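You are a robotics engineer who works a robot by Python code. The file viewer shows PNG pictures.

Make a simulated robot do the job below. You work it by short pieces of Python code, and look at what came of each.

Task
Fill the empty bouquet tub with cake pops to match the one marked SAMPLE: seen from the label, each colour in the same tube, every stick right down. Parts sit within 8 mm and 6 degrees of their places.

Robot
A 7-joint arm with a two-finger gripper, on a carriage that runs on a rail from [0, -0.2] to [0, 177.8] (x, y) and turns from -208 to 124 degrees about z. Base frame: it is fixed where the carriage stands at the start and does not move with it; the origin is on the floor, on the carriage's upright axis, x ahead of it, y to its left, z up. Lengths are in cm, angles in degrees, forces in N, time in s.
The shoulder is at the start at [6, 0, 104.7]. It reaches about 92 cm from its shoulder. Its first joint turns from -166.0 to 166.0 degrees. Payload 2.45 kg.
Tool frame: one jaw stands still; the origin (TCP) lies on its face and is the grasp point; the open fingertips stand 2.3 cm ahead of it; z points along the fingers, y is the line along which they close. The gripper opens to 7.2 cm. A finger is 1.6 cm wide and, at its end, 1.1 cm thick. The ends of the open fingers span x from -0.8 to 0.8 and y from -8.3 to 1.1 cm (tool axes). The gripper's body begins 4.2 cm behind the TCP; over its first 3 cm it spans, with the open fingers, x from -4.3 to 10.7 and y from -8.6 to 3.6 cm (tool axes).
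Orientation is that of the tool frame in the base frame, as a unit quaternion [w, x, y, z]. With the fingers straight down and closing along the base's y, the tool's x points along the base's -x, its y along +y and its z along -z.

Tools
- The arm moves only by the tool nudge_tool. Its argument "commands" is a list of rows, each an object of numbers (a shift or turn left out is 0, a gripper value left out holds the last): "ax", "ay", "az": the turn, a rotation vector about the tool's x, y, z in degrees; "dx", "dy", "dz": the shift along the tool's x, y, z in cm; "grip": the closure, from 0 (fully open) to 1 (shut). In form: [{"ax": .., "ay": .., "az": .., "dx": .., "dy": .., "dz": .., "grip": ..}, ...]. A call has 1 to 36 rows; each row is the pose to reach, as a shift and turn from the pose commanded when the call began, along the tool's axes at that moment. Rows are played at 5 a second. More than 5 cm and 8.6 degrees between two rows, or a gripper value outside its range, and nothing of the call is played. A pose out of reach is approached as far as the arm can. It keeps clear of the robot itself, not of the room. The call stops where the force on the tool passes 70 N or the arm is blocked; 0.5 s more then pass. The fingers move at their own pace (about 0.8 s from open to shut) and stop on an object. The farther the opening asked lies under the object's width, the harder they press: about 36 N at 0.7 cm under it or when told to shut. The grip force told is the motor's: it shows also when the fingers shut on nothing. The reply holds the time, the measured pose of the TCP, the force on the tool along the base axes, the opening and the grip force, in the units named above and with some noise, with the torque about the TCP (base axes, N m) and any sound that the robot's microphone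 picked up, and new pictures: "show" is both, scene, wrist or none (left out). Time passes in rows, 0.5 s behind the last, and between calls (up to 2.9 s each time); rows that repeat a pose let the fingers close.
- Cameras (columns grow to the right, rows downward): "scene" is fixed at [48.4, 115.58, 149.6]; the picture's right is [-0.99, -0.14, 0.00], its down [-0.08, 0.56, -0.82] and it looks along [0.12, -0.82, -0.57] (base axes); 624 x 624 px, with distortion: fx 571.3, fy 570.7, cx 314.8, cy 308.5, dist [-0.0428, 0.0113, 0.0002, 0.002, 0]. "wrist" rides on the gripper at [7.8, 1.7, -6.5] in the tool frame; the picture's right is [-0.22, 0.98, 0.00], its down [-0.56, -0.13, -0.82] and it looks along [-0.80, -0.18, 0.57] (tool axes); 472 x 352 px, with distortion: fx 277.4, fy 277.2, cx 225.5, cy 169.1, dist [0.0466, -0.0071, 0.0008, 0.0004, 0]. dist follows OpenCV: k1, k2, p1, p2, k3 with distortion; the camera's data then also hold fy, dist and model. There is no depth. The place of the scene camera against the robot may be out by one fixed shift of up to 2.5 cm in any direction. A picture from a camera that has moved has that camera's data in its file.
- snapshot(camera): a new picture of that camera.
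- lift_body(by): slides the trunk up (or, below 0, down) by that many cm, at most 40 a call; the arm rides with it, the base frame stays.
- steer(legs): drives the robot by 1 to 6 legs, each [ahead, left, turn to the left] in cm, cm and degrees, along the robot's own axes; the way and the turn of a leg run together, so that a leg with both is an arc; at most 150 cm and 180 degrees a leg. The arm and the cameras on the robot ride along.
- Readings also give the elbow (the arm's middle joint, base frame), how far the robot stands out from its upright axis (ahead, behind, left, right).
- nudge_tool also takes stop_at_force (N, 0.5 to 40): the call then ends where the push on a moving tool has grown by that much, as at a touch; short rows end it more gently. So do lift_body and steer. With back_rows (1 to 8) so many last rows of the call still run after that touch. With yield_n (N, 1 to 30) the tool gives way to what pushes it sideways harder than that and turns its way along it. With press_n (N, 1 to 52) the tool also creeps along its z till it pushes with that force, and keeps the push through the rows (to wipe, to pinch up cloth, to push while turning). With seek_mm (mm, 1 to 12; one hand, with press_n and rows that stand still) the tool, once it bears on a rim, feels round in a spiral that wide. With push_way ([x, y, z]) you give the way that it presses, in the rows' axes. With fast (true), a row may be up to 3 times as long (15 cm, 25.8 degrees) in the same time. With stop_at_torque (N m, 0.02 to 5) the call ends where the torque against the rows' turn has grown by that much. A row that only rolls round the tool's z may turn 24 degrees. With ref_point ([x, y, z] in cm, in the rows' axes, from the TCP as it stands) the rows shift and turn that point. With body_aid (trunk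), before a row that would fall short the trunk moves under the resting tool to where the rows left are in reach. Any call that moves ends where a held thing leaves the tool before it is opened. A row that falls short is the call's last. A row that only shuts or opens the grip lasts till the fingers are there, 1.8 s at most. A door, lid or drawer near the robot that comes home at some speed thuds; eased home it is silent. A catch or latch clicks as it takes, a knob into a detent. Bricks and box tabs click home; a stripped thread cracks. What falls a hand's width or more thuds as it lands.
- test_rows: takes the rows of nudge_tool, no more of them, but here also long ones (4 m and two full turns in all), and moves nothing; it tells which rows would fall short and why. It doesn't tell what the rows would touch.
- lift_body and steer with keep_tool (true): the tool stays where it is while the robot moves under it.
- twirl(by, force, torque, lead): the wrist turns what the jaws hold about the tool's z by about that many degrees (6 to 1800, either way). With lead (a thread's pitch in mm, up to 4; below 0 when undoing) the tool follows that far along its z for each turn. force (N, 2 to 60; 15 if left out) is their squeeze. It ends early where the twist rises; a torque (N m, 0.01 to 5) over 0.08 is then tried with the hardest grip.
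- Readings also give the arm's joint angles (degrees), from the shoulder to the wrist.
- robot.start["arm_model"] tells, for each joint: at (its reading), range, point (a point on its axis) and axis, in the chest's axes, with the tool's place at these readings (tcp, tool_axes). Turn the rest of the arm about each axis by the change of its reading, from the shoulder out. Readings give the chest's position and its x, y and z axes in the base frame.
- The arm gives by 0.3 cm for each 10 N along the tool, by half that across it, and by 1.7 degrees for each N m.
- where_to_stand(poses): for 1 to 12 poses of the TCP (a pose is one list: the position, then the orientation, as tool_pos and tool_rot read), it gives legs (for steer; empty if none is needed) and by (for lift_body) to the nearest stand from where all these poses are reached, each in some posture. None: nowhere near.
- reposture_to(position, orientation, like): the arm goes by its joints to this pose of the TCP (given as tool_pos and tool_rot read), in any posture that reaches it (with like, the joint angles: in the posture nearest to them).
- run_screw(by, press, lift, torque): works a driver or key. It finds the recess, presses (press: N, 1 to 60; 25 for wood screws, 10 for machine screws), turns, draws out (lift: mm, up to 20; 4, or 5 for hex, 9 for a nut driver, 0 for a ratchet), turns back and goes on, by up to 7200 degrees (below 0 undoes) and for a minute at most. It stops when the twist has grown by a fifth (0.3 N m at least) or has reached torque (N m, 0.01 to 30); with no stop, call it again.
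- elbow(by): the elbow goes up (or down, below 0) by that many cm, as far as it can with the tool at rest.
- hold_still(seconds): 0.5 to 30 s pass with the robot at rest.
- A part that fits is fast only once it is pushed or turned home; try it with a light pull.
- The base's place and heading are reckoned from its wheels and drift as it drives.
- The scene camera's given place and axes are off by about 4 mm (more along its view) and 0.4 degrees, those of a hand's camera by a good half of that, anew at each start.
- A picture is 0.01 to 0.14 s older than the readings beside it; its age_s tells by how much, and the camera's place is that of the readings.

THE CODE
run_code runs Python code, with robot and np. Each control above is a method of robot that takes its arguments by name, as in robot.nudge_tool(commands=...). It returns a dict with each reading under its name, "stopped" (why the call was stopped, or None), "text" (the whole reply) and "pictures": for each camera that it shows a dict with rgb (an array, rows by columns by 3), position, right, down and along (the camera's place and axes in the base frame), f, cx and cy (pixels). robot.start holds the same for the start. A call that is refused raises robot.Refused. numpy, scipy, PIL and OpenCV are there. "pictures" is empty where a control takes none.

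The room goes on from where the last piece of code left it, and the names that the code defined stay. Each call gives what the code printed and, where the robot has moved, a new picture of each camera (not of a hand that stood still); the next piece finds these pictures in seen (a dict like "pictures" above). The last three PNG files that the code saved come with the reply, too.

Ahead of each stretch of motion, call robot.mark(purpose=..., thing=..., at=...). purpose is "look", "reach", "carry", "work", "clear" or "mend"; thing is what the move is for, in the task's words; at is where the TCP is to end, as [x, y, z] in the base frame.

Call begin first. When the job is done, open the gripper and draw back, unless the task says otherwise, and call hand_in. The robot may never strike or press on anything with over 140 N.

Request:
begin()

```text
The code runs in /workdir/runs/start0.
clock: 0.0
tool_pos: [34.2, -10.45, 123.81]
tool_rot: [0.0, -0.001, 1.0, 0.0]
wrist_force: [-0.1, -0.6, 0.3]
ft_torque: [-0.03, 0.01, 0.01]
gripper_width: 7.2
finger_force: 0.0
joint angles: [22.0, -8.7, 1.4, 111.3, -27.3, 92.5, -48.2]
elbow: [3.76, 0.83, 145.3]
trunk travel left (down, up): [-53.0, 6.0]
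robot x, y, heading: [0.03, -0.08, -0.3]
stands out: [40.7, 22.8, 198.7, 21.8]
chest position: [-0.07, 0.03, 104.62]
chest axes: [[1.0, 0.0, 0.0], [0.0, 1.0, 0.0], [0.0, 0.0, 1.0]]
at 0 s; pictures: scene, wrist
```

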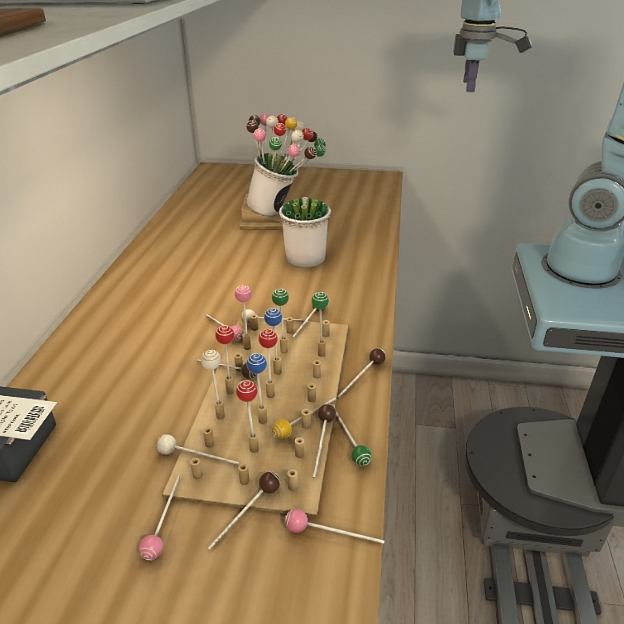

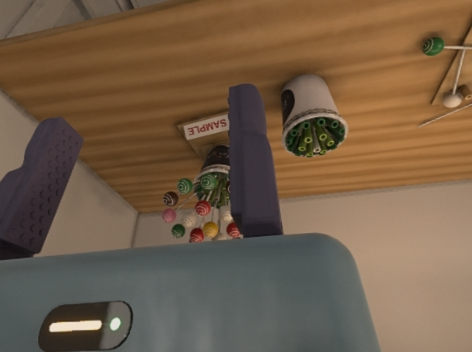

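```python
import cv2, json
from PIL import Image
s=robot.start
for k,v in s.items():
    if k!='pictures': print(k, v)
for c,p in s['pictures'].items():
    print(c,{k:v for k,v in p.items() if k!='rgb'})
def crop(img,x0,y0,x1,y1,sc,name):
    im=Image.fromarray(img[y0:y1,x0:x1]).resize(((x1-x0)*sc,(y1-y0)*sc),Image.BICUBIC); im.save(name)
sc=s['pictures']['scene']['rgb']; wr=s['pictures']['wrist']['rgb']
crop(sc,220,100,360,280,6,'a.png')
crop(sc,130,270,400,570,4,'b.png')
crop(wr,140,60,370,260,5,'c.png')
```

```text
stopped None
text clock: 0.0
tool_pos: [34.2, -10.45, 123.81]
tool_rot: [0.0, -0.001, 1.0, 0.0]
wrist_force: [-0.1, -0.6, 0.3]
ft_torque: [-0.03, 0.01, 0.01]
gripper_width: 7.2
finger_force: 0.0
joint angles: [22.0, -8.7, 1.4, 111.3, -27.3, 92.5, -48.2]
elbow: [3.76, 0.83, 145.3]
trunk travel left (down, up): [-53.0, 6.0]
robot x, y, heading: [0.03, -0.08, -0.3]
stands out: [40.7, 22.8, 198.7, 21.8]
chest position: [-0.07, 0.03, 104.62]
chest axes: [[1.0, 0.0, 0.0], [0.0, 1.0, 0.0], [0.0, 0.0, 1.0]]
clock 0.0
tool_pos [34.2, -10.45, 123.81]
tool_rot [0.0, -0.001, 1.0, 0.0]
wrist_force [-0.1, -0.6, 0.3]
ft_torque [-0.03, 0.01, 0.01]
gripper_width 7.2
finger_force 0.0
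joint angles [22.0, -8.7, 1.4, 111.3, -27.3, 92.5, -48.2]
elbow [3.76, 0.83, 145.3]
trunk travel left (down, up) [-53.0, 6.0]
robot x, y, heading [0.03, -0.08, -0.3]
stands out [40.7, 22.8, 198.7, 21.8]
chest position [-0.07, 0.03, 104.62]
chest axes [[1.0, 0.0, 0.0], [0.0, 1.0, 0.0], [0.0, 0.0, 1.0]]
arm_model {'at': [22.01, -8.7, 1.42, 111.27, -27.34, 92.48, -48.2], 'range': [[-164.0, 164.0], [-84.0, 118.0], [-147.0, 147.0], [2.0, 147.0], [-164.0, 164.0], [-164.0, 164.0], [-172.0, 172.0]], 'point': [[6.0, 0.0, -16.84], [6.0, 0.0, 0.0], [4.29, 0.69, 12.04], [3.85, 0.97, 40.7], [14.11, -2.88, 42.18], [34.24, -10.46, 37.38], [34.24, -10.46, 30.38]], 'axis': [[0.0, 0.0, -1.0], [0.3747, 0.9271, 0.0], [-0.1403, 0.0567, 0.9885], [0.3518, 0.9361, -0.0038], [0.9133, -0.3442, -0.2177], [0.6459, 0.5769, -0.5], [0.0002, 0.0002, -1.0]], 'slides': [False, False, False, False, False, False, False], 'tcp': [34.24, -10.46, 19.22], 'tool_axes': [[-1.0, 0.0004, -0.0002], [0.0004, 1.0, 0.0002], [0.0002, 0.0002, -1.0]]}
scene {'position': array([ 48.4 , 115.58, 149.6 ]), 'right': array([-0.9895, -0.1446,  0.    ]), 'down': array([-0.0817,  0.5595, -0.8248]), 'along': array([ 0.1192, -0.8161, -0.5655]), 'f': 571.3, 'cx': 314.8, 'cy': 308.5, 'fy': 570.7, 'dist': array([-0.0428,  0.0113,  0.0002,  0.002 ,  0.    ]), 'model': 'radial', 'age_s': 0.1}
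wrist {'position': array([ 26.48,  -8.78, 130.32]), 'right': array([2.184e-01, 9.758e-01, 1.000e-04]), 'down': array([ 0.5615, -0.1258,  0.8178]), 'along': array([ 0.7982, -0.1785, -0.5753]), 'f': 277.4, 'cx': 225.5, 'cy': 169.1, 'fy': 277.2, 'dist': array([ 0.0466, -0.0071,  0.0008,  0.0004,  0.    ]), 'model': 'radial', 'age_s': 0.097}
at 0 s; pictures: a.png, b.png, c.png
```

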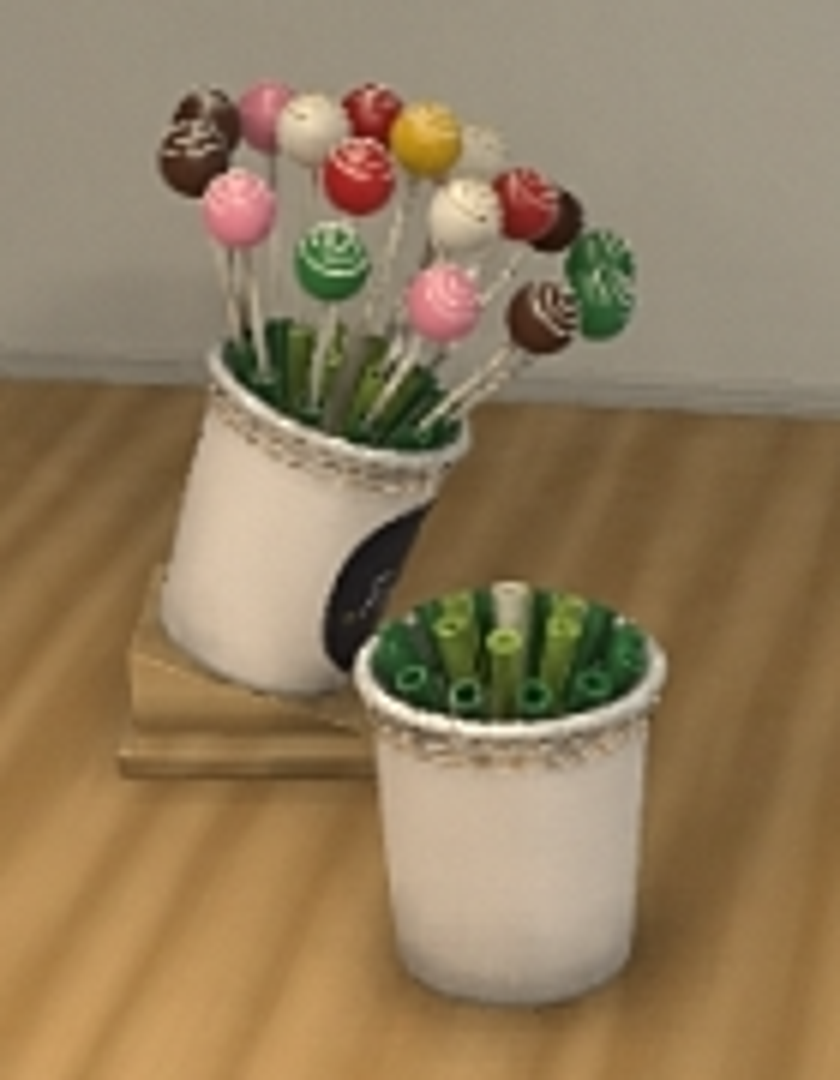

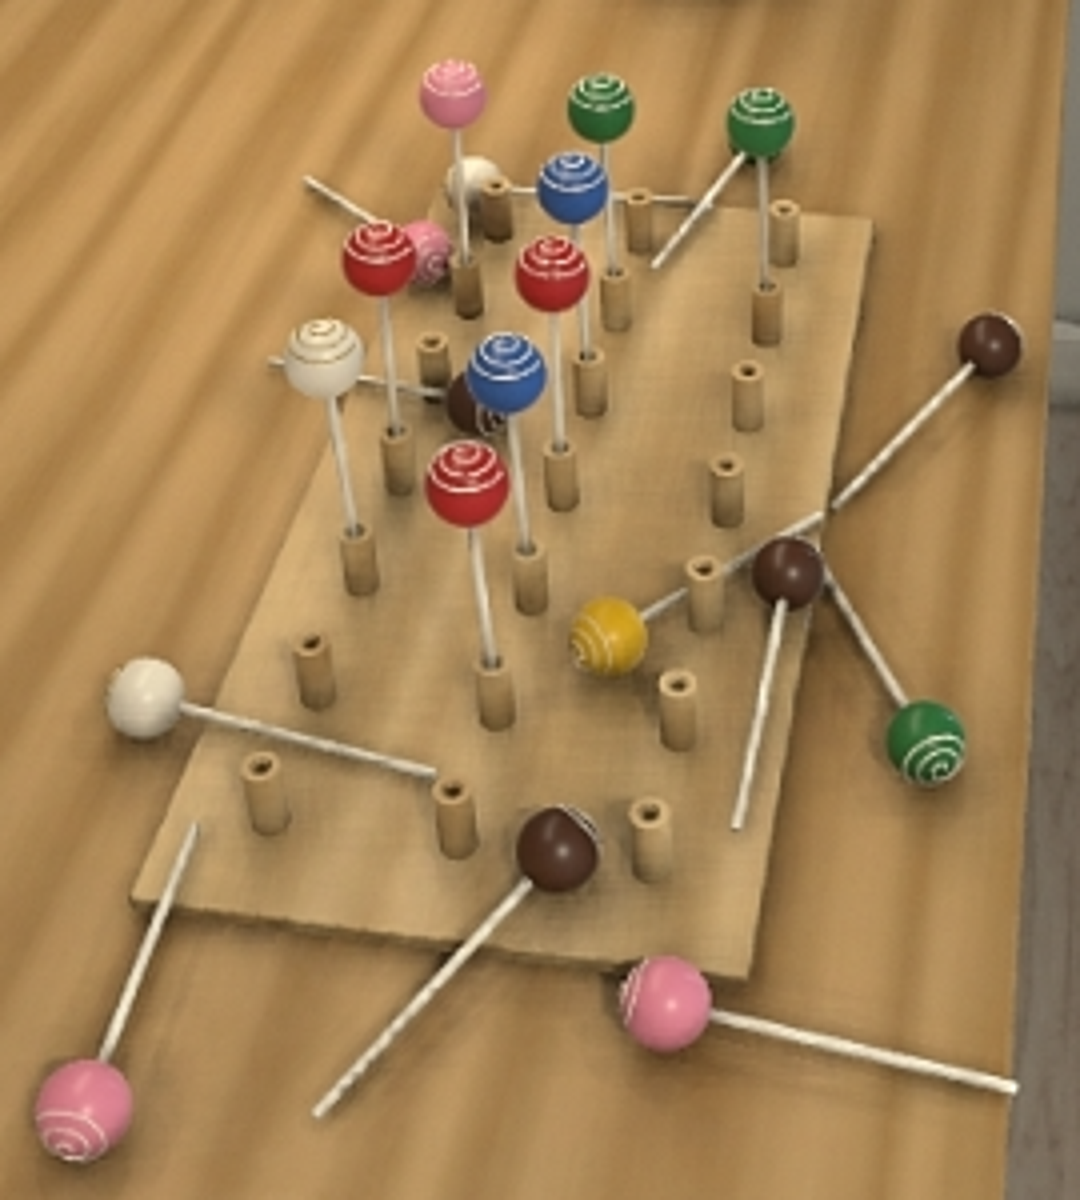

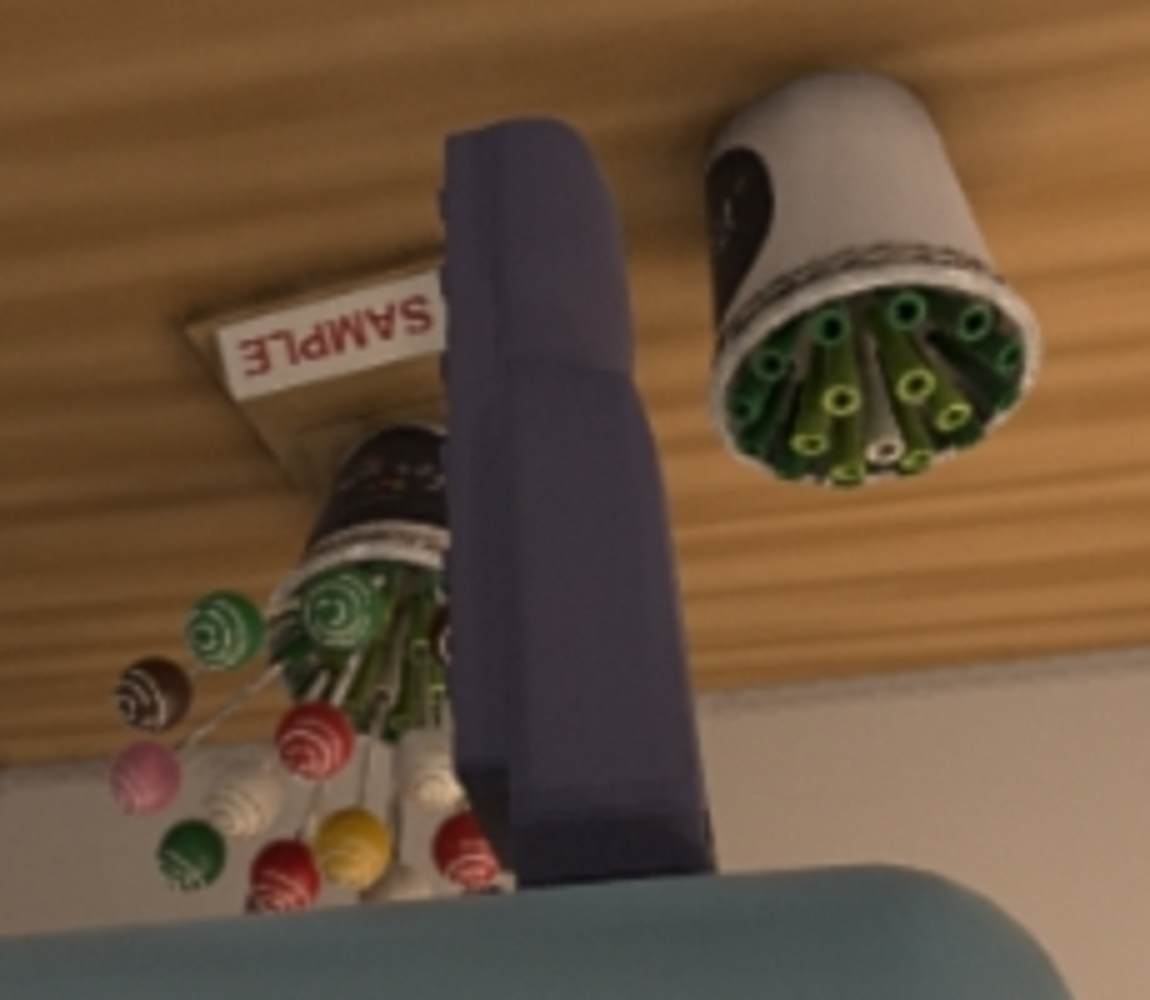

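```python
import time
from scipy.spatial.transform import Rotation as Rot
from scipy.optimize import least_squares
np.set_printoptions(precision=2,suppress=True,linewidth=160)
def camR(p):
    R=np.array([p['right'],p['down'],p['along']],float)
    u,_,vt=np.linalg.svd(R); return u@vt
def Kof(p): return np.array([[p['f'],0,p['cx']],[0,p['fy'],p['cy']],[0,0,1.]])
def proj(p,X):
    X=np.atleast_2d(np.array(X,float)); c=(X-p['position'])@camR(p).T
    x=c[:,0]/c[:,2]; y=c[:,1]/c[:,2]; k1,k2,p1,p2,k3=p['dist']; r2=x*x+y*y
    d=1+k1*r2+k2*r2*r2+k3*r2**3
    xd=x*d+2*p1*x*y+p2*(r2+2*x*x); yd=y*d+p1*(r2+2*y*y)+2*p2*x*y
    return np.c_[p['f']*xd+p['cx'],p['fy']*yd+p['cy']]
def ray(p,uv):
    n=cv2.undistortPoints(np.array([[uv]],float),Kof(p),np.array(p['dist'],float))[0,0]
    d=camR(p).T@np.array([n[0],n[1],1.]); return d/np.linalg.norm(d)
def onz(p,uv,z):
    d=ray(p,uv); return p['position']+d*(z-p['position'][2])/d[2]
def tri(obs):
    A=np.zeros((3,3));b=np.zeros(3)
    for p,uv in obs:
        d=ray(p,uv);M=np.eye(3)-np.outer(d,d);A+=M;b+=M@p['position']
    X=np.linalg.solve(A,b)
    return X,[float(np.linalg.norm(np.cross(X-p['position'],ray(p,uv)))) for p,uv in obs]
def avg(cam,n=8):
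    ims=[]
    for i in range(n):
        r=robot.snapshot(camera=cam); p=r['pictures'][cam]; ims.append(p['rgb'].astype(float))
    p=dict(p); p['f32']=np.mean(ims,0); p['rgb']=np.clip(p['f32']+.5,0,255).astype(np.uint8); p['std']=np.std(ims,0).mean(); p['clock']=r.get('clock')
    return p
S0=avg('scene',6); W0=avg('wrist',6)
print(S0['std'],W0['std'],S0['clock'],W0['clock'])
def c2(u,v,x0,y0,s): return ((u+.5)/s-.5+x0,(v+.5)/s-.5+y0)
print('centre tube',tri([(S0,c2(512,588,220,100,6)),(W0,c2(884,449,140,60,5))]))
print('yellow',tri([(S0,c2(427,139,220,100,6)),(W0,c2(352,848,140,60,5))]))
print('green',tri([(S0,(320,300)),(W0,(433,46))]))
print('white',tri([(S0,c2(473,183,130,270,4)),(W0,(452,99))]))
crop(W0['rgb'],380,0,472,150,8,'c.png')
crop(S0['rgb'],220,100,360,280,7,'a.png')
crop(S0['rgb'],195,275,355,385,7,'b.png')
```

```text
0.7393440084377169 6.232606656206996 None None
centre tube (array([67.83, -1.31, 98.49]), [0.2188566923171491, 0.2188566923171626])
yellow (array([ 74.66, -22.56, 108.8 ]), [0.3387121469076145, 0.33871214690759244])
green (array([61.27, 19.61, 85.24]), [0.09698840781242017, 0.09698840781240721])
white (array([74.5 , 27.34, 85.54]), [0.012010321120189234, 0.012010321120199412])
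at 0 s; pictures: c.png, a.png, b.png
```

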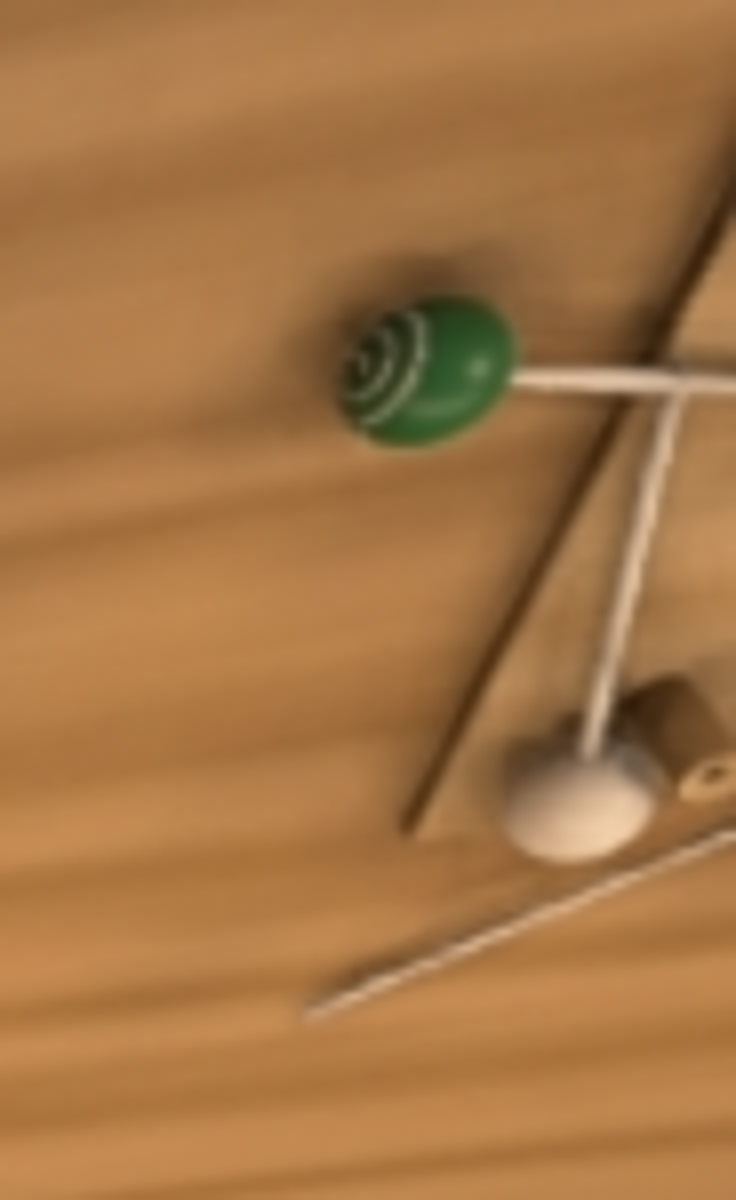

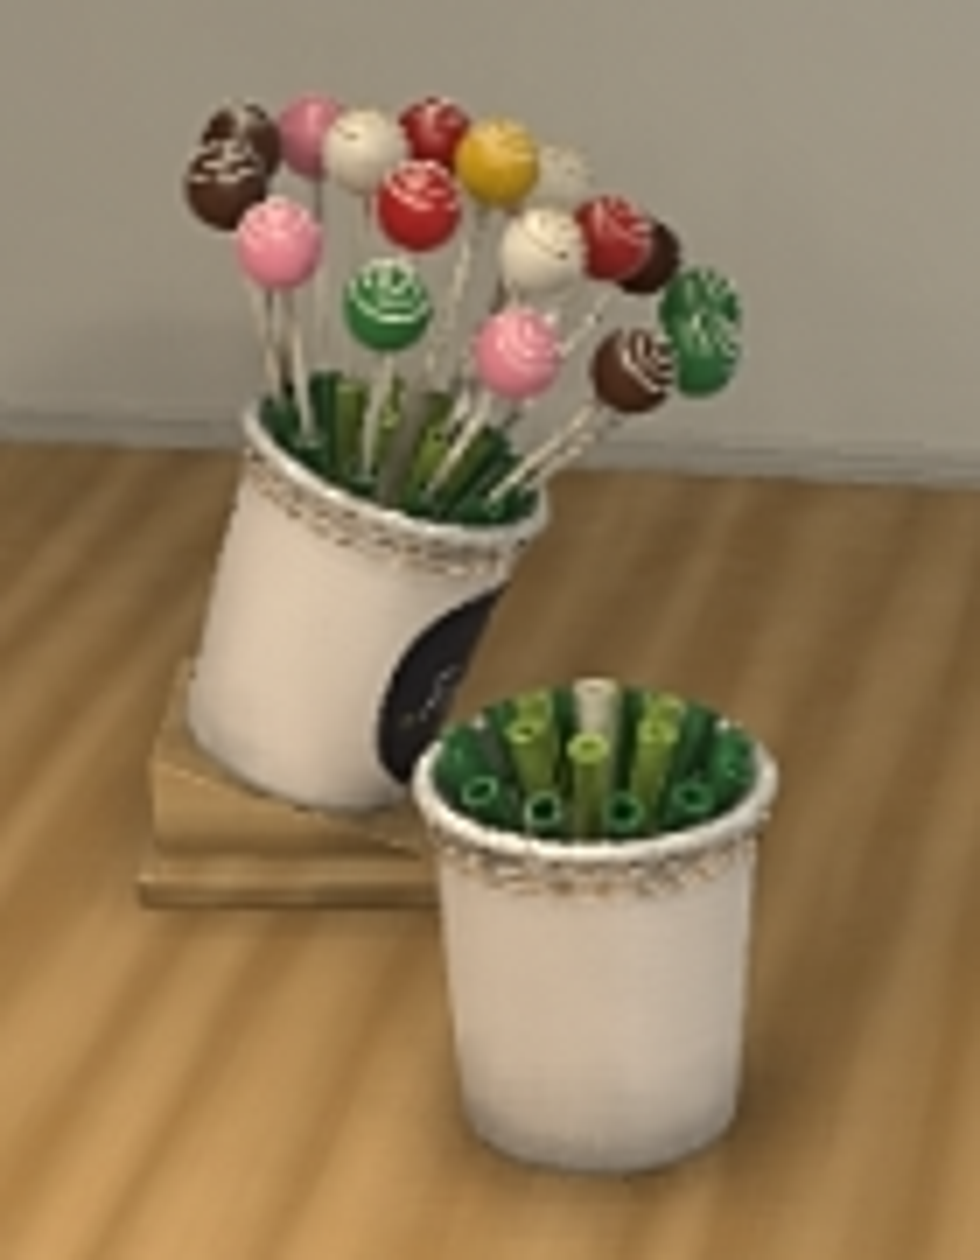

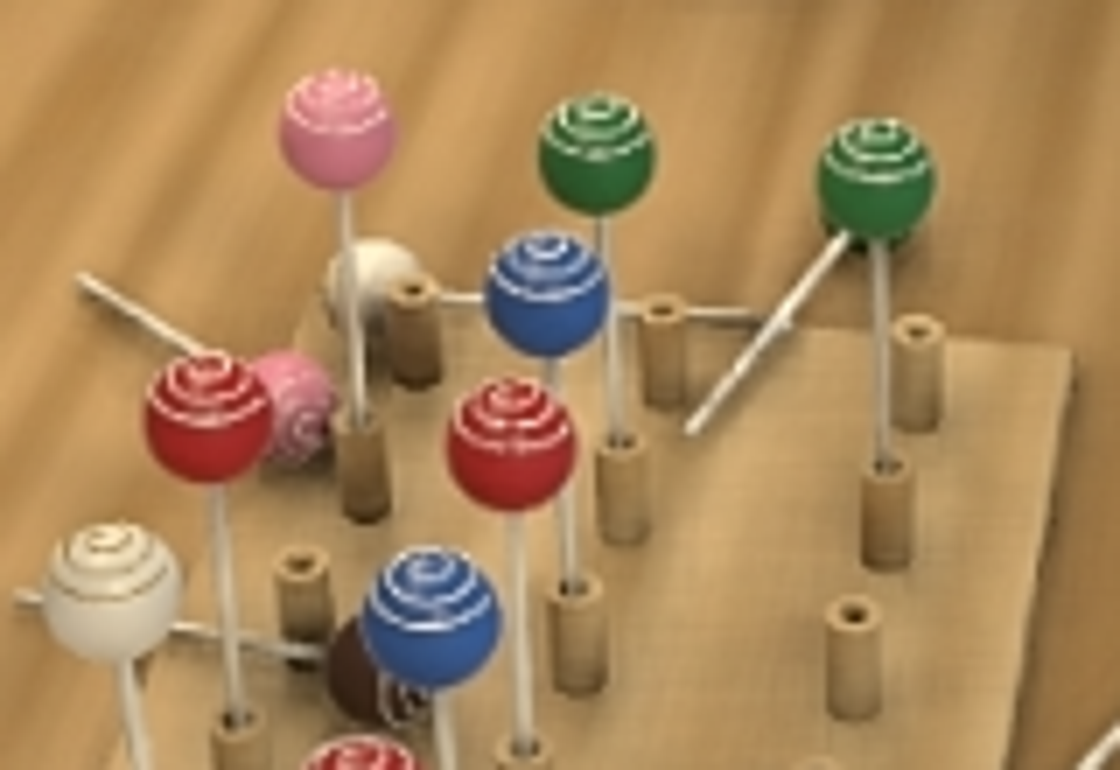

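```python
crop(S0['rgb'],430,0,560,110,9,'a.png')
crop(W0['rgb'],0,0,472,352,3,'b.png')
ZT=83.6
for n,uv in dict(tabFL=(403,171),tabFN=(378,620),tabBack=(198,163),tabB2=(0,380),boardNL=(163,495),boardNR=(317,514),boardFR=(348,325),tub=(305,258),box=(55,400)).items():
    print(n,onz(S0,uv,ZT))
ly=dict(white1=((248,316),(308,321)),pink1=((236,333),(206,315)),brown1=((249,371),(197,360)),green1=((320,302),(293,337)),brown2=((377,356),(338,397)),yellow=((282,429),(335,399)),brown3=((327,413),(314,477)),green2=((362,455),(334,408)),white2=((166,444),(240,463)),brown4=((269,482),(209,548)),pink2=((296,520),(384,542)),pink3=((151,547),(179,476)))
for n,(b,t) in ly.items():
    B=onz(S0,b,ZT+1.9);T=onz(S0,t,ZT+.5);print(n,B,T,np.linalg.norm(B-T).round(1), np.degrees(np.arctan2(*(T-B)[1::-1])).round())
pegs=[[(326,321),(322,341),(317,362),(311,385),(306,411),(299,440),(292,473)],[(290,319),(284,338),(277,359),(270,382),(262,407),(253,436),(243,467)],[(254,316),(246,335),(238,356),(229,378),(219,403),(208,430),(195,461)]]
for c in pegs: print(np.array([onz(S0,u,ZT+3.6) for u in c]).T)
crop(S0['rgb'],130,380,400,580,5,'c.png')
```

```text
tabFL [ 45.86 -59.93  83.6 ]
tabFN [46.07 81.76 83.6 ]
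tabBack [112.49 -57.76  83.6 ]
tabB2 [113.69  50.2   83.6 ]
boardNL [76.6  68.83 83.6 ]
boardNR [54.98 68.67 83.6 ]
boardFR [55.05 25.05 83.6 ]
tub [67.63 -0.11 83.6 ]
box [101.41  53.39  83.6 ]
white1 [74.43 27.51 85.5 ] [62.9  25.54 84.1 ] 11.8 -170.0
pink1 [75.33 33.22 85.5 ] [83.41 26.47 84.1 ] 10.6 -40.0
brown1 [70.33 43.45 85.5 ] [80.79 40.31 84.1 ] 11.0 -17.0
green1 [61.21 20.62 85.5 ] [64.91 31.08 84.1 ] 11.2 71.0
brown2 [48.87 36.2  85.5 ] [54.67 46.14 84.1 ] 11.6 60.0
yellow [62.17 55.86 85.5 ] [55.11 46.69 84.1 ] 11.7 -128.0
brown3 [55.84 51.49 85.5 ] [56.21 63.   84.1 ] 11.6 88.0
green2 [49.75 59.2  85.5 ] [55.02 48.8  84.1 ] 11.7 -63.0
white2 [78.6 61.4 85.5] [67.25 62.08 84.1 ] 11.5 177.0
brown4 [62.06 65.89 85.5 ] [67.73 76.05 84.1 ] 11.7 61.0
pink2 [57.34 71.32 85.5 ] [45.89 71.93 84.1 ] 11.6 177.0
pink3 [74.5  77.88 85.5 ] [75.29 65.7  84.1 ] 12.3 -86.0
[[58.88 58.8  58.86 59.   58.88 58.96 58.91]
 [29.32 35.49 41.4  47.27 53.23 59.21 65.26]
 [87.2  87.2  87.2  87.2  87.2  87.2  87.2 ]]
[[65.67 65.68 65.75 65.72 65.74 65.73 65.78]
 [29.66 35.61 41.6  47.53 53.37 59.44 65.24]
 [87.2  87.2  87.2  87.2  87.2  87.2  87.2 ]]
[[72.61 72.66 72.57 72.59 72.58 72.6  72.67]
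 [29.68 35.73 41.79 47.56 53.5  59.27 65.22]
 [87.2  87.2  87.2  87.2  87.2  87.2  87.2 ]]
at 0 s; pictures: a.png, b.png, c.png
```

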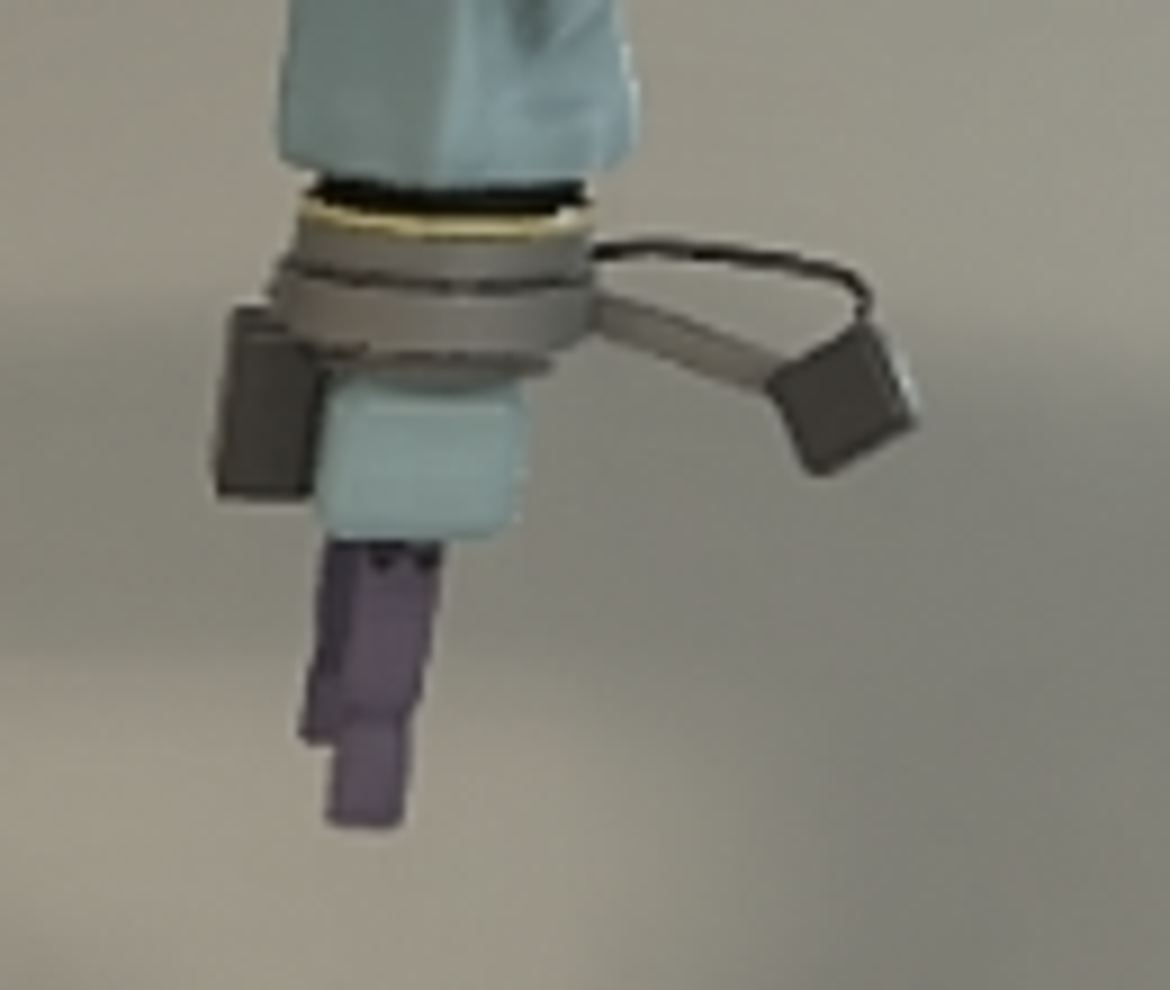

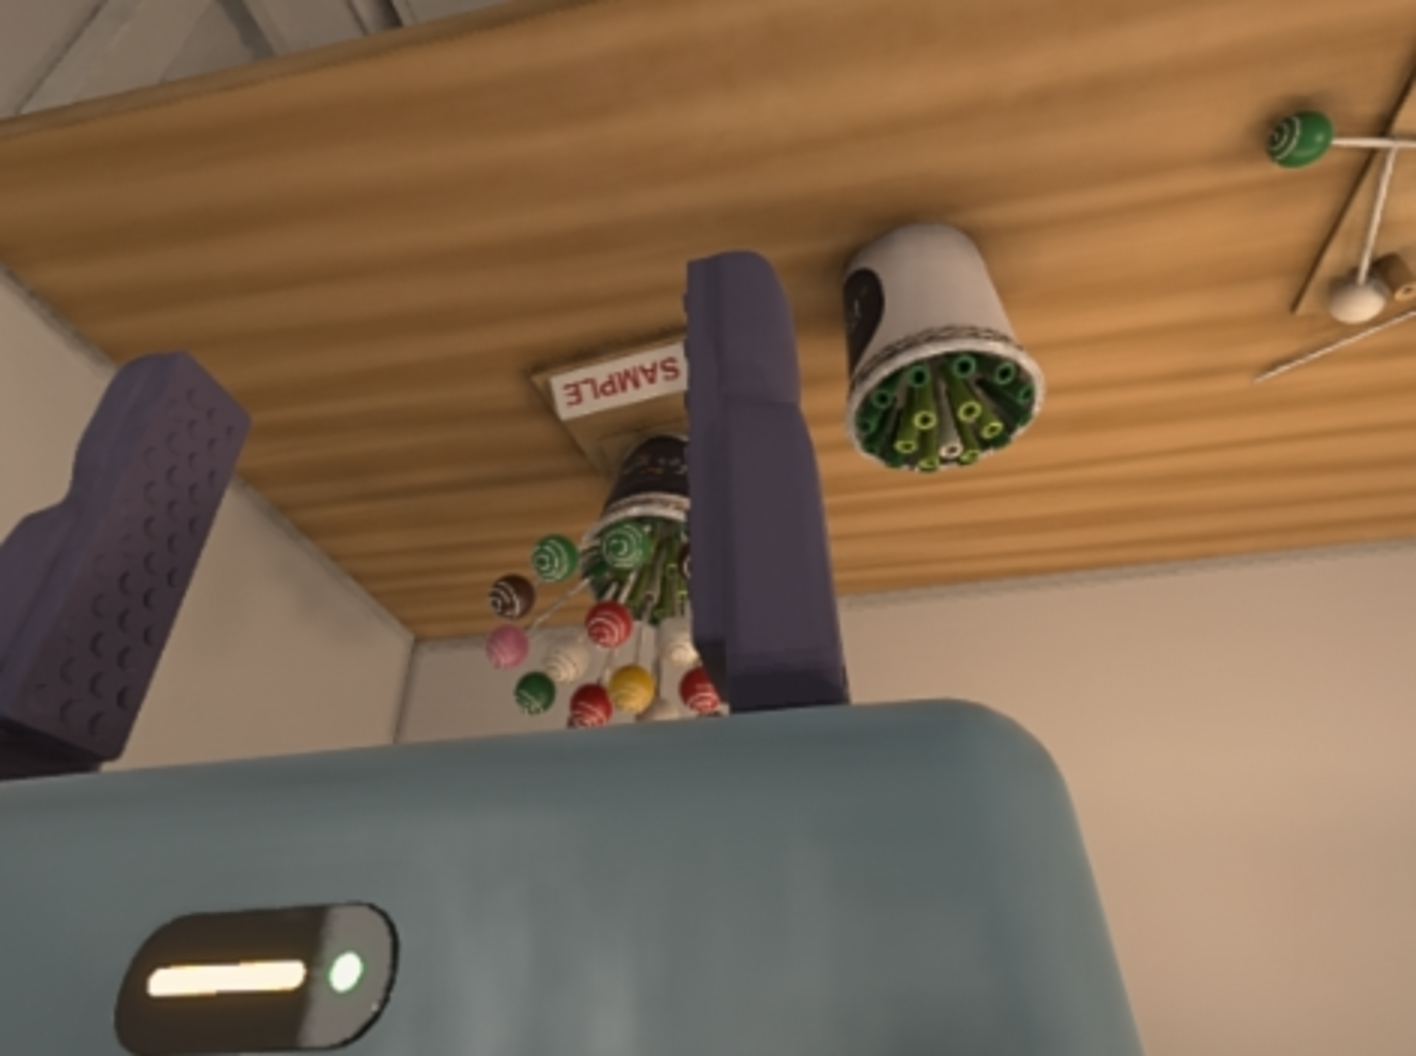

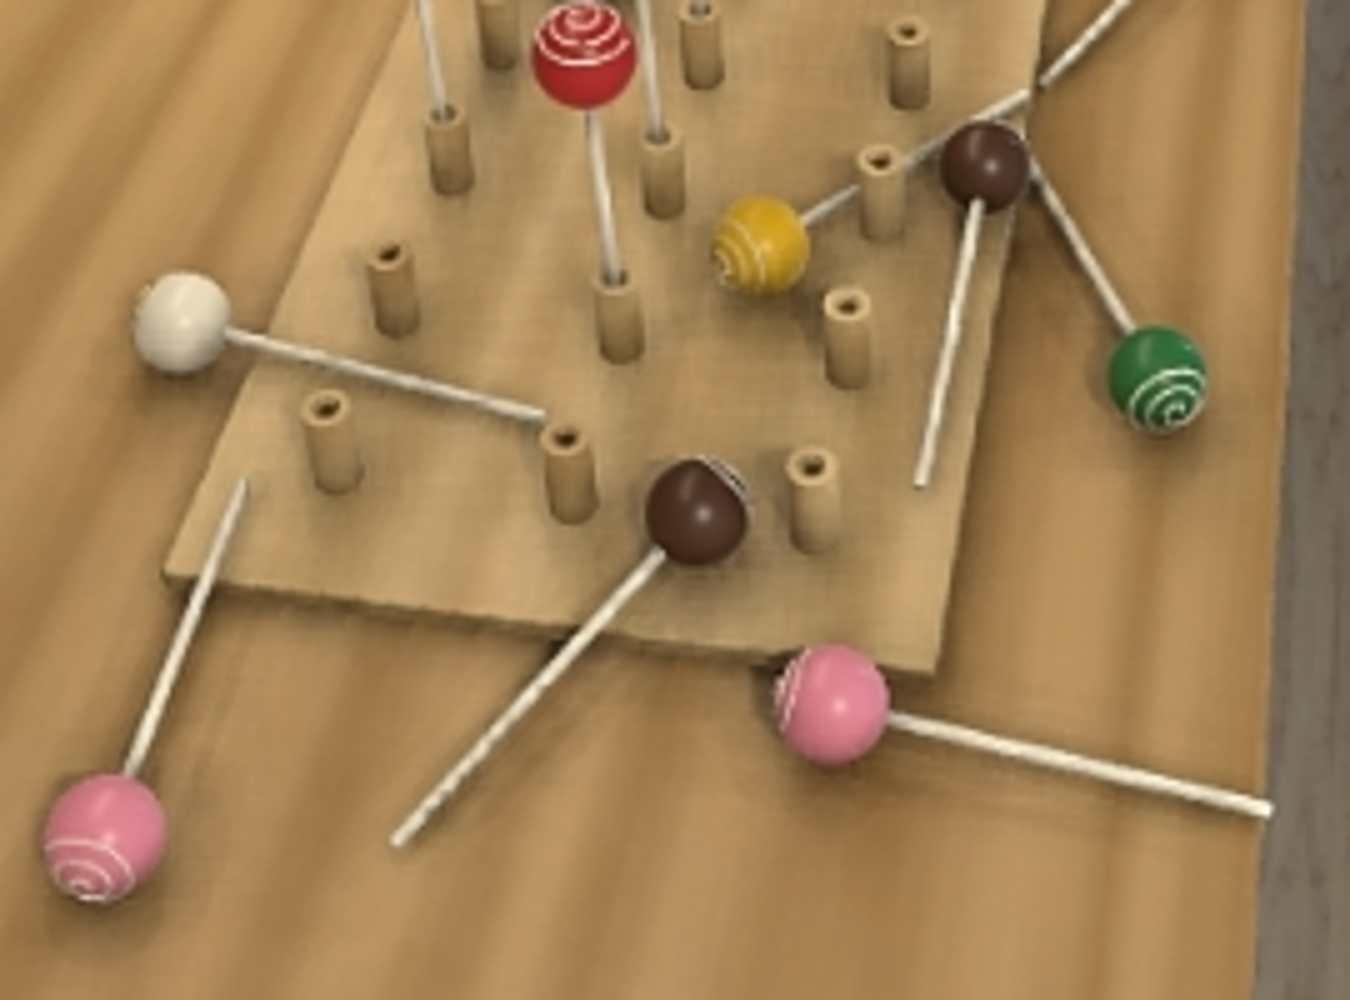

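```python
def ring(r,h,n,ph): 
    a=ph+np.arange(n)*2*np.pi/n; return np.c_[r*np.cos(a),r*np.sin(a),np.full(n,h)]
def mouths(x):
    cx,cy,h0,r1,h1,p1,r2,h2,p2=x
    return np.vstack([[0,0,h0],ring(r1,h1,6,p1),ring(r2,h2,12,p2)])+[cx,cy,0]
ow=[[c2(884,449,140,60,5)],[c2(*u,140,60,5) for u in [(841,399),(915,383),(953,414),(914,460),(848,474),(809,441)]],[c2(*u,140,60,5) for u in [(744,408),(769,361),(830,325),(906,311),(975,321),(1010,356)]]]
os_=[[c2(596,687,220,100,7)],[c2(*u,220,100,7) for u in [(588,746),(527,730),(535,700),(657,730),(663,706)]],[c2(*u,220,100,7) for u in [(480,791),(543,807),(624,809),(693,795),(733,763)]]]
sl=[slice(0,1),slice(1,7),slice(7,19)]
def res(x):
    M=mouths(x[:9]);r=[]
    for p,o,sh in((W0,ow,0),(S0,os_,np.array([0,x[9],x[10]]))):
        U=proj(p,M+sh)
        for k in range(3):
            for uv in o[k]:
                d=U[sl[k]]-uv; r+=list(d[np.argmin((d**2).sum(1))])
    return np.array(r+[x[9]*.5,x[10]*.5])
best=min((least_squares(res,[67.8,-1.3,98.5,2.5,98,a,4.6,96.5,b,0,0]) for a in np.radians([0,20,40]) for b in np.radians([0,10,20])),key=lambda r:r.cost)
print(best.x,np.degrees(best.x[[5,8]])%[60,30],np.sqrt(np.mean(best.fun**2)))
# sample balls
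sb=dict(Y=((497,162),(352,848)),R1=((612,238),(314,742)),W1=((555,180),(245,800)),R2=((434,135),(283,878)),W3=((541,249),(437,775)),R3=((419,205),(470,852)),G1=((704,352),(344,610)),G2=((700,305),(224,630)),B=((645,254),(152,695)))
P={}
for n,(a,b) in sb.items():
    P[n],e=tri([(S0,c2(*a,220,100,7)),(W0,c2(*b,140,60,5))]);print(n,P[n],np.round(e,2))
```

```text
[67.86 -1.35 98.73  2.46 97.79  0.59  4.78 96.63 -0.18 -0.39 -0.66] [34.01 19.44] 0.29853904316421653
Y [ 74.71 -22.57 108.79] [0.33 0.33]
R1 [ 70.76 -23.05 106.15] [0.36 0.36]
W1 [ 73.36 -26.56 107.02] [0.31 0.31]
R2 [ 77.67 -26.28 108.53] [0.3 0.3]
W3 [ 72.55 -18.75 107.06] [0.41 0.41]
R3 [ 76.66 -18.34 108.5 ] [0.36 0.36]
G1 [ 67.21 -21.04 102.84] [0.34 0.34]
G2 [ 67.96 -25.93 102.76] [0.19 0.19]
B [ 70.6  -29.73 103.47] [0.33 0.33]
at 0 s; pictures: none, as the robot has not moved
```

```python
TUB0=best.x.copy()
sc_balls=dict(B1=(226,183),P1=(279,242),G1=(387,304),P2=(517,353),B2=(636,370),G2=(704,352),G3=(700,305),B3=(645,254),P3=(313,134),B4=(241,140),Y=(497,162),R1=(612,238),W1=(555,180),R2=(434,135),W2=(364,150),R3=(419,205),W3=(541,249))
wr_balls=dict(G2=(344,610),G3=(224,630),B3=(152,695),Ph=(145,777),Gh=(191,853),Y=(352,848),R1=(314,742),W1=(245,800),R2=(283,878),W3=(437,775),R3=(470,852))
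inner=['R1','W1','R2','W2','R3','W3']; outer=['G3','B3','Ph','Gh','P3','B4','B1','P1','G1','P2','B2','G2']
def sball(x):
    R=Rot.from_rotvec(x[3:6]).as_matrix(); r1,h1,r2,h2,p2=x[6:11]
    L=np.vstack([[0,0,0],ring(r1,h1,6,0),ring(r2,h2,12,p2)])
    return dict(zip(['Y']+inner+outer,L@R.T+x[:3]))
def res(x):
    B=sball(x);r=[]
    for n,u in sc_balls.items(): r+=list(proj(S0,B[n]+[0,x[11],x[12]])[0]-c2(*u,220,100,7))
    for n,u in wr_balls.items(): r+=list(proj(W0,B[n])[0]-c2(*u,140,60,5))
    return np.array(r+[x[11]*.5,x[12]*.5])
r=least_squares(res,[74.7,-22.6,108.8,*(Rot.from_euler('z',187,degrees=True)*Rot.from_euler('y',17,degrees=True)).as_rotvec(),4.5,-1,8.8,-3,.26,0,0])
SAM=r.x;print(r.x,np.degrees(r.x[10]),Rot.from_rotvec(r.x[3:6]).as_euler('ZYX',degrees=True),np.sqrt(np.mean(r.fun**2)));print(r.fun.round(1))
# arm model
AM=s['arm_model'];Q0=np.array(AM['at']);AP=np.array(AM['point']);AA=np.array(AM['axis']);AA/=np.linalg.norm(AA,axis=1)[:,None];LIM=np.array(AM['range'])
u_,_,v_=np.linalg.svd(np.array(AM['tool_axes']).T);RT0=u_@v_;PT0=np.array(AM['tcp'])
def rv(a,t):
    K=np.array([[0,-a[2],a[1]],[a[2],0,-a[0]],[-a[1],a[0],0]]);return np.eye(3)+np.sin(t)*K+(1-np.cos(t))*K@K
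def fk(q,ch,full=False):
    R=np.eye(3);t=np.array(ch,float);pts=[];axs=[]
    for i in range(7):
        pts.append(R@AP[i]+t);axs.append(R@AA[i])
        Ri=rv(AA[i],np.radians(q[i]-Q0[i]));t=t+R@(AP[i]-Ri@AP[i]);R=R@Ri
    p=R@PT0+t;Rt=R@RT0
    return (p,Rt,np.array(pts),np.array(axs)) if full else (p,Rt)
def ik(p,R,ch,q0,qref=None,it=60,kn=0.2):
    q=np.array(q0,float)
    for i in range(it):
        pp,RR,pts,axs=fk(q,ch,True)
        e=np.r_[p-pp,Rot.from_matrix(R@RR.T).as_rotvec()*20]
        J=np.vstack([np.cross(axs,pp-pts).T,axs.T*20])
        Ji=J.T@np.linalg.inv(J@J.T+0.05*np.eye(6));dq=Ji@e
        if qref is not None and i<it-8: dq+=(np.eye(7)-Ji@J)@np.radians(qref-q)*kn*np.array([1,1,1,1,1,1,1])
        m=np.abs(dq).max()
        if m>.3:dq*=.3/m
        q=np.clip(q+np.degrees(dq),LIM[:,0],LIM[:,1])
        if m<1e-4 and qref is None:break
    pp,RR=fk(q,ch)
    return q,np.linalg.norm(p-pp)+np.linalg.norm(Rot.from_matrix(R@RR.T).as_rotvec())*20
print(fk(Q0,s['chest position']))
def unit(v): v=np.array(v,float);return v/np.linalg.norm(v)
def Rhp(head,pitch):
    h,p=np.radians([head,pitch]);z=np.array([np.cos(h)*np.cos(p),np.sin(h)*np.cos(p),-np.sin(p)]);x=np.array([np.cos(h)*np.sin(p),np.sin(h)*np.sin(p),np.cos(p)]);return np.c_[x,np.cross(z,x),z]
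rng=np.random.default_rng(0)
for ch in ([0,30,104.6],[0,30,85]):
  for pitch in (-10,20,50,90):
    sols=set()
    for k in range(12):
        q0=np.r_[30,20,0,80,rng.uniform(-160,160,3)]
        q,e=ik(np.array([68,-1,106 if pitch<90 else 86]),Rhp(0,pitch),ch,q0)
        if e<.05:
            qr=q.copy();qr[2]=0
            for j in range(6):
                qr=q.copy();qr[2]=0;q,e=ik(np.array([68,-1,106 if pitch<90 else 86]),Rhp(0,pitch),ch,q,qr,30,.5)
            sols.add(tuple((q/5).round()*5))
    print(ch,pitch,[list(map(int,x)) for x in sols])
```

```text
[ 74.59 -22.58 109.18   0.52   0.04  -2.99   4.55  -1.1    9.1   -3.2    0.27  -0.13  -0.77] 15.571127353372578 [-173.71   19.63   -0.37] 0.29294548045899366
[-0.3 -0.  -0.3 -0.  -0.2  0.1  0.3 -0.2 -0.1 -0.2 -0.3  0.   0.6  0.6  0.1 -0.2  0.1 -0.  -0.2  0.5  0.2  0.  -0.3 -0.3  0.1  0.2  0.3  0.4  0.2 -0.4 -0.3
 -0.3  0.2 -0.2 -0.2 -0.2  0.3  0.3  0.4  0.1 -0.1  0.2  0.1  0.4 -0.  -0.   0.3  0.1 -0.6 -0.1  0.3 -0.1 -0.5 -0.8  0.   0.2 -0.1 -0.4]
(array([ 34.17, -10.43, 123.84]), array([[-1.,  0.,  0.],
       [ 0.,  1.,  0.],
       [-0.,  0., -1.]]))
[0, 30, 104.6] -10 [[70, 70, 60, 100, -35, -50, 170], [35, 50, 0, 100, -10, -90, -135], [35, 50, 0, 100, 120, 85, -5], [35, 50, 0, 100, -10, -85, -135]]
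[0, 30, 104.6] 20 [[35, 40, 0, 95, 110, 45, 30], [65, 55, 55, 95, -30, -15, 170], [35, 40, 0, 95, -45, -45, -130], [75, 60, 70, 95, -165, 10, -80]]
[0, 30, 104.6] 50 [[35, 40, 5, 80, 25, 35, 110], [30, 40, -5, 80, 35, 35, 105], [30, 40, 0, 80, 35, 35, 110], [55, 45, 45, 80, 165, -30, -5], [35, 40, 5, 80, 30, 35, 110], [30, 40, 0, 80, 30, 35, 110], [30, 40, 0, 80, 35, 35, 105], [40, 40, 15, 80, 15, 30, 125]]
[0, 30, 104.6] 90 [[40, 70, 35, 50, 165, -80, 15], [25, 70, 0, 50, -160, -70, -5], [25, 70, 0, 50, -20, 70, 135]]
[0, 30, 85] -10 [[75, 75, 105, 90, -165, 20, -105], [35, 30, 0, 90, 120, 65, 20], [75, 55, 75, 90, -30, -30, 170], [35, 30, 0, 90, -25, -65, -125]]
[0, 30, 85] 20 [[35, 30, 0, 80, -90, -35, -85], [35, 30, 0, 80, -90, -40, -85], [40, 30, 5, 80, -90, -35, -85], [30, 30, -5, 80, -85, -40, -85], [35, 30, 0, 80, 70, 40, 75], [70, 45, 65, 80, 165, -15, -15]]
[0, 30, 85] 50 [[55, 45, 65, 55, 165, -70, 10], [30, 35, 0, 55, 5, 65, 125], [30, 35, 0, 55, -140, -65, -20]]
[0, 30, 85] 90 [[40, 65, 60, 35, 165, -115, 30], [25, 60, 0, 35, -30, 105, 120], [25, 60, 0, 35, -145, -105, 5]]
at 0 s; pictures: none, as the robot has not moved
```

```python
def sample_img(p,X):
    U=proj(p,X.reshape(-1,3)).reshape(X.shape[:-1]+(2,)).astype(np.float32)
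    return cv2.remap(p['rgb'],U[...,0],U[...,1],cv2.INTER_CUBIC)
def unwrap(p,R,o,sh=0):
    az=np.radians(np.arange(-180,180,1/3));h=np.arange(13.5,-1,-.06)
    A,H=np.meshgrid(az,h);r=4.3+(5.4-4.3)*H/12.3
    X=np.stack([r*np.cos(A),r*np.sin(A),H],-1)@R.T+o+sh
    N=np.stack([np.cos(A),np.sin(A),0*A],-1)@R.T
    im=sample_img(p,X);im[((p['position']-X)*N).sum(-1)<0]=0
    for a in range(-180,180,30): cv2.line(im,((a+180)*3,0),((a+180)*3,15),(255,0,0),1);cv2.putText(im,str(a),((a+180)*3+2,14),0,.4,(255,255,0))
    return im
Rs=Rot.from_rotvec(SAM[3:6]).as_matrix();o_s=SAM[:3]-Rs[:,2]*(9+15.1)
Re=Rot.from_euler('z',274,degrees=True).as_matrix();o_e=np.array([67.86,-1.35,83.6])
Image.fromarray(np.vstack([unwrap(S0,Rs,o_s,np.array([0,-.13,-.77])),unwrap(W0,Rs,o_s),unwrap(S0,Re,o_e,np.array([0,-.39,-.66])),unwrap(W0,Re,o_e)])).save('a.png')
```

```text
at 0 s; pictures: a.png
```

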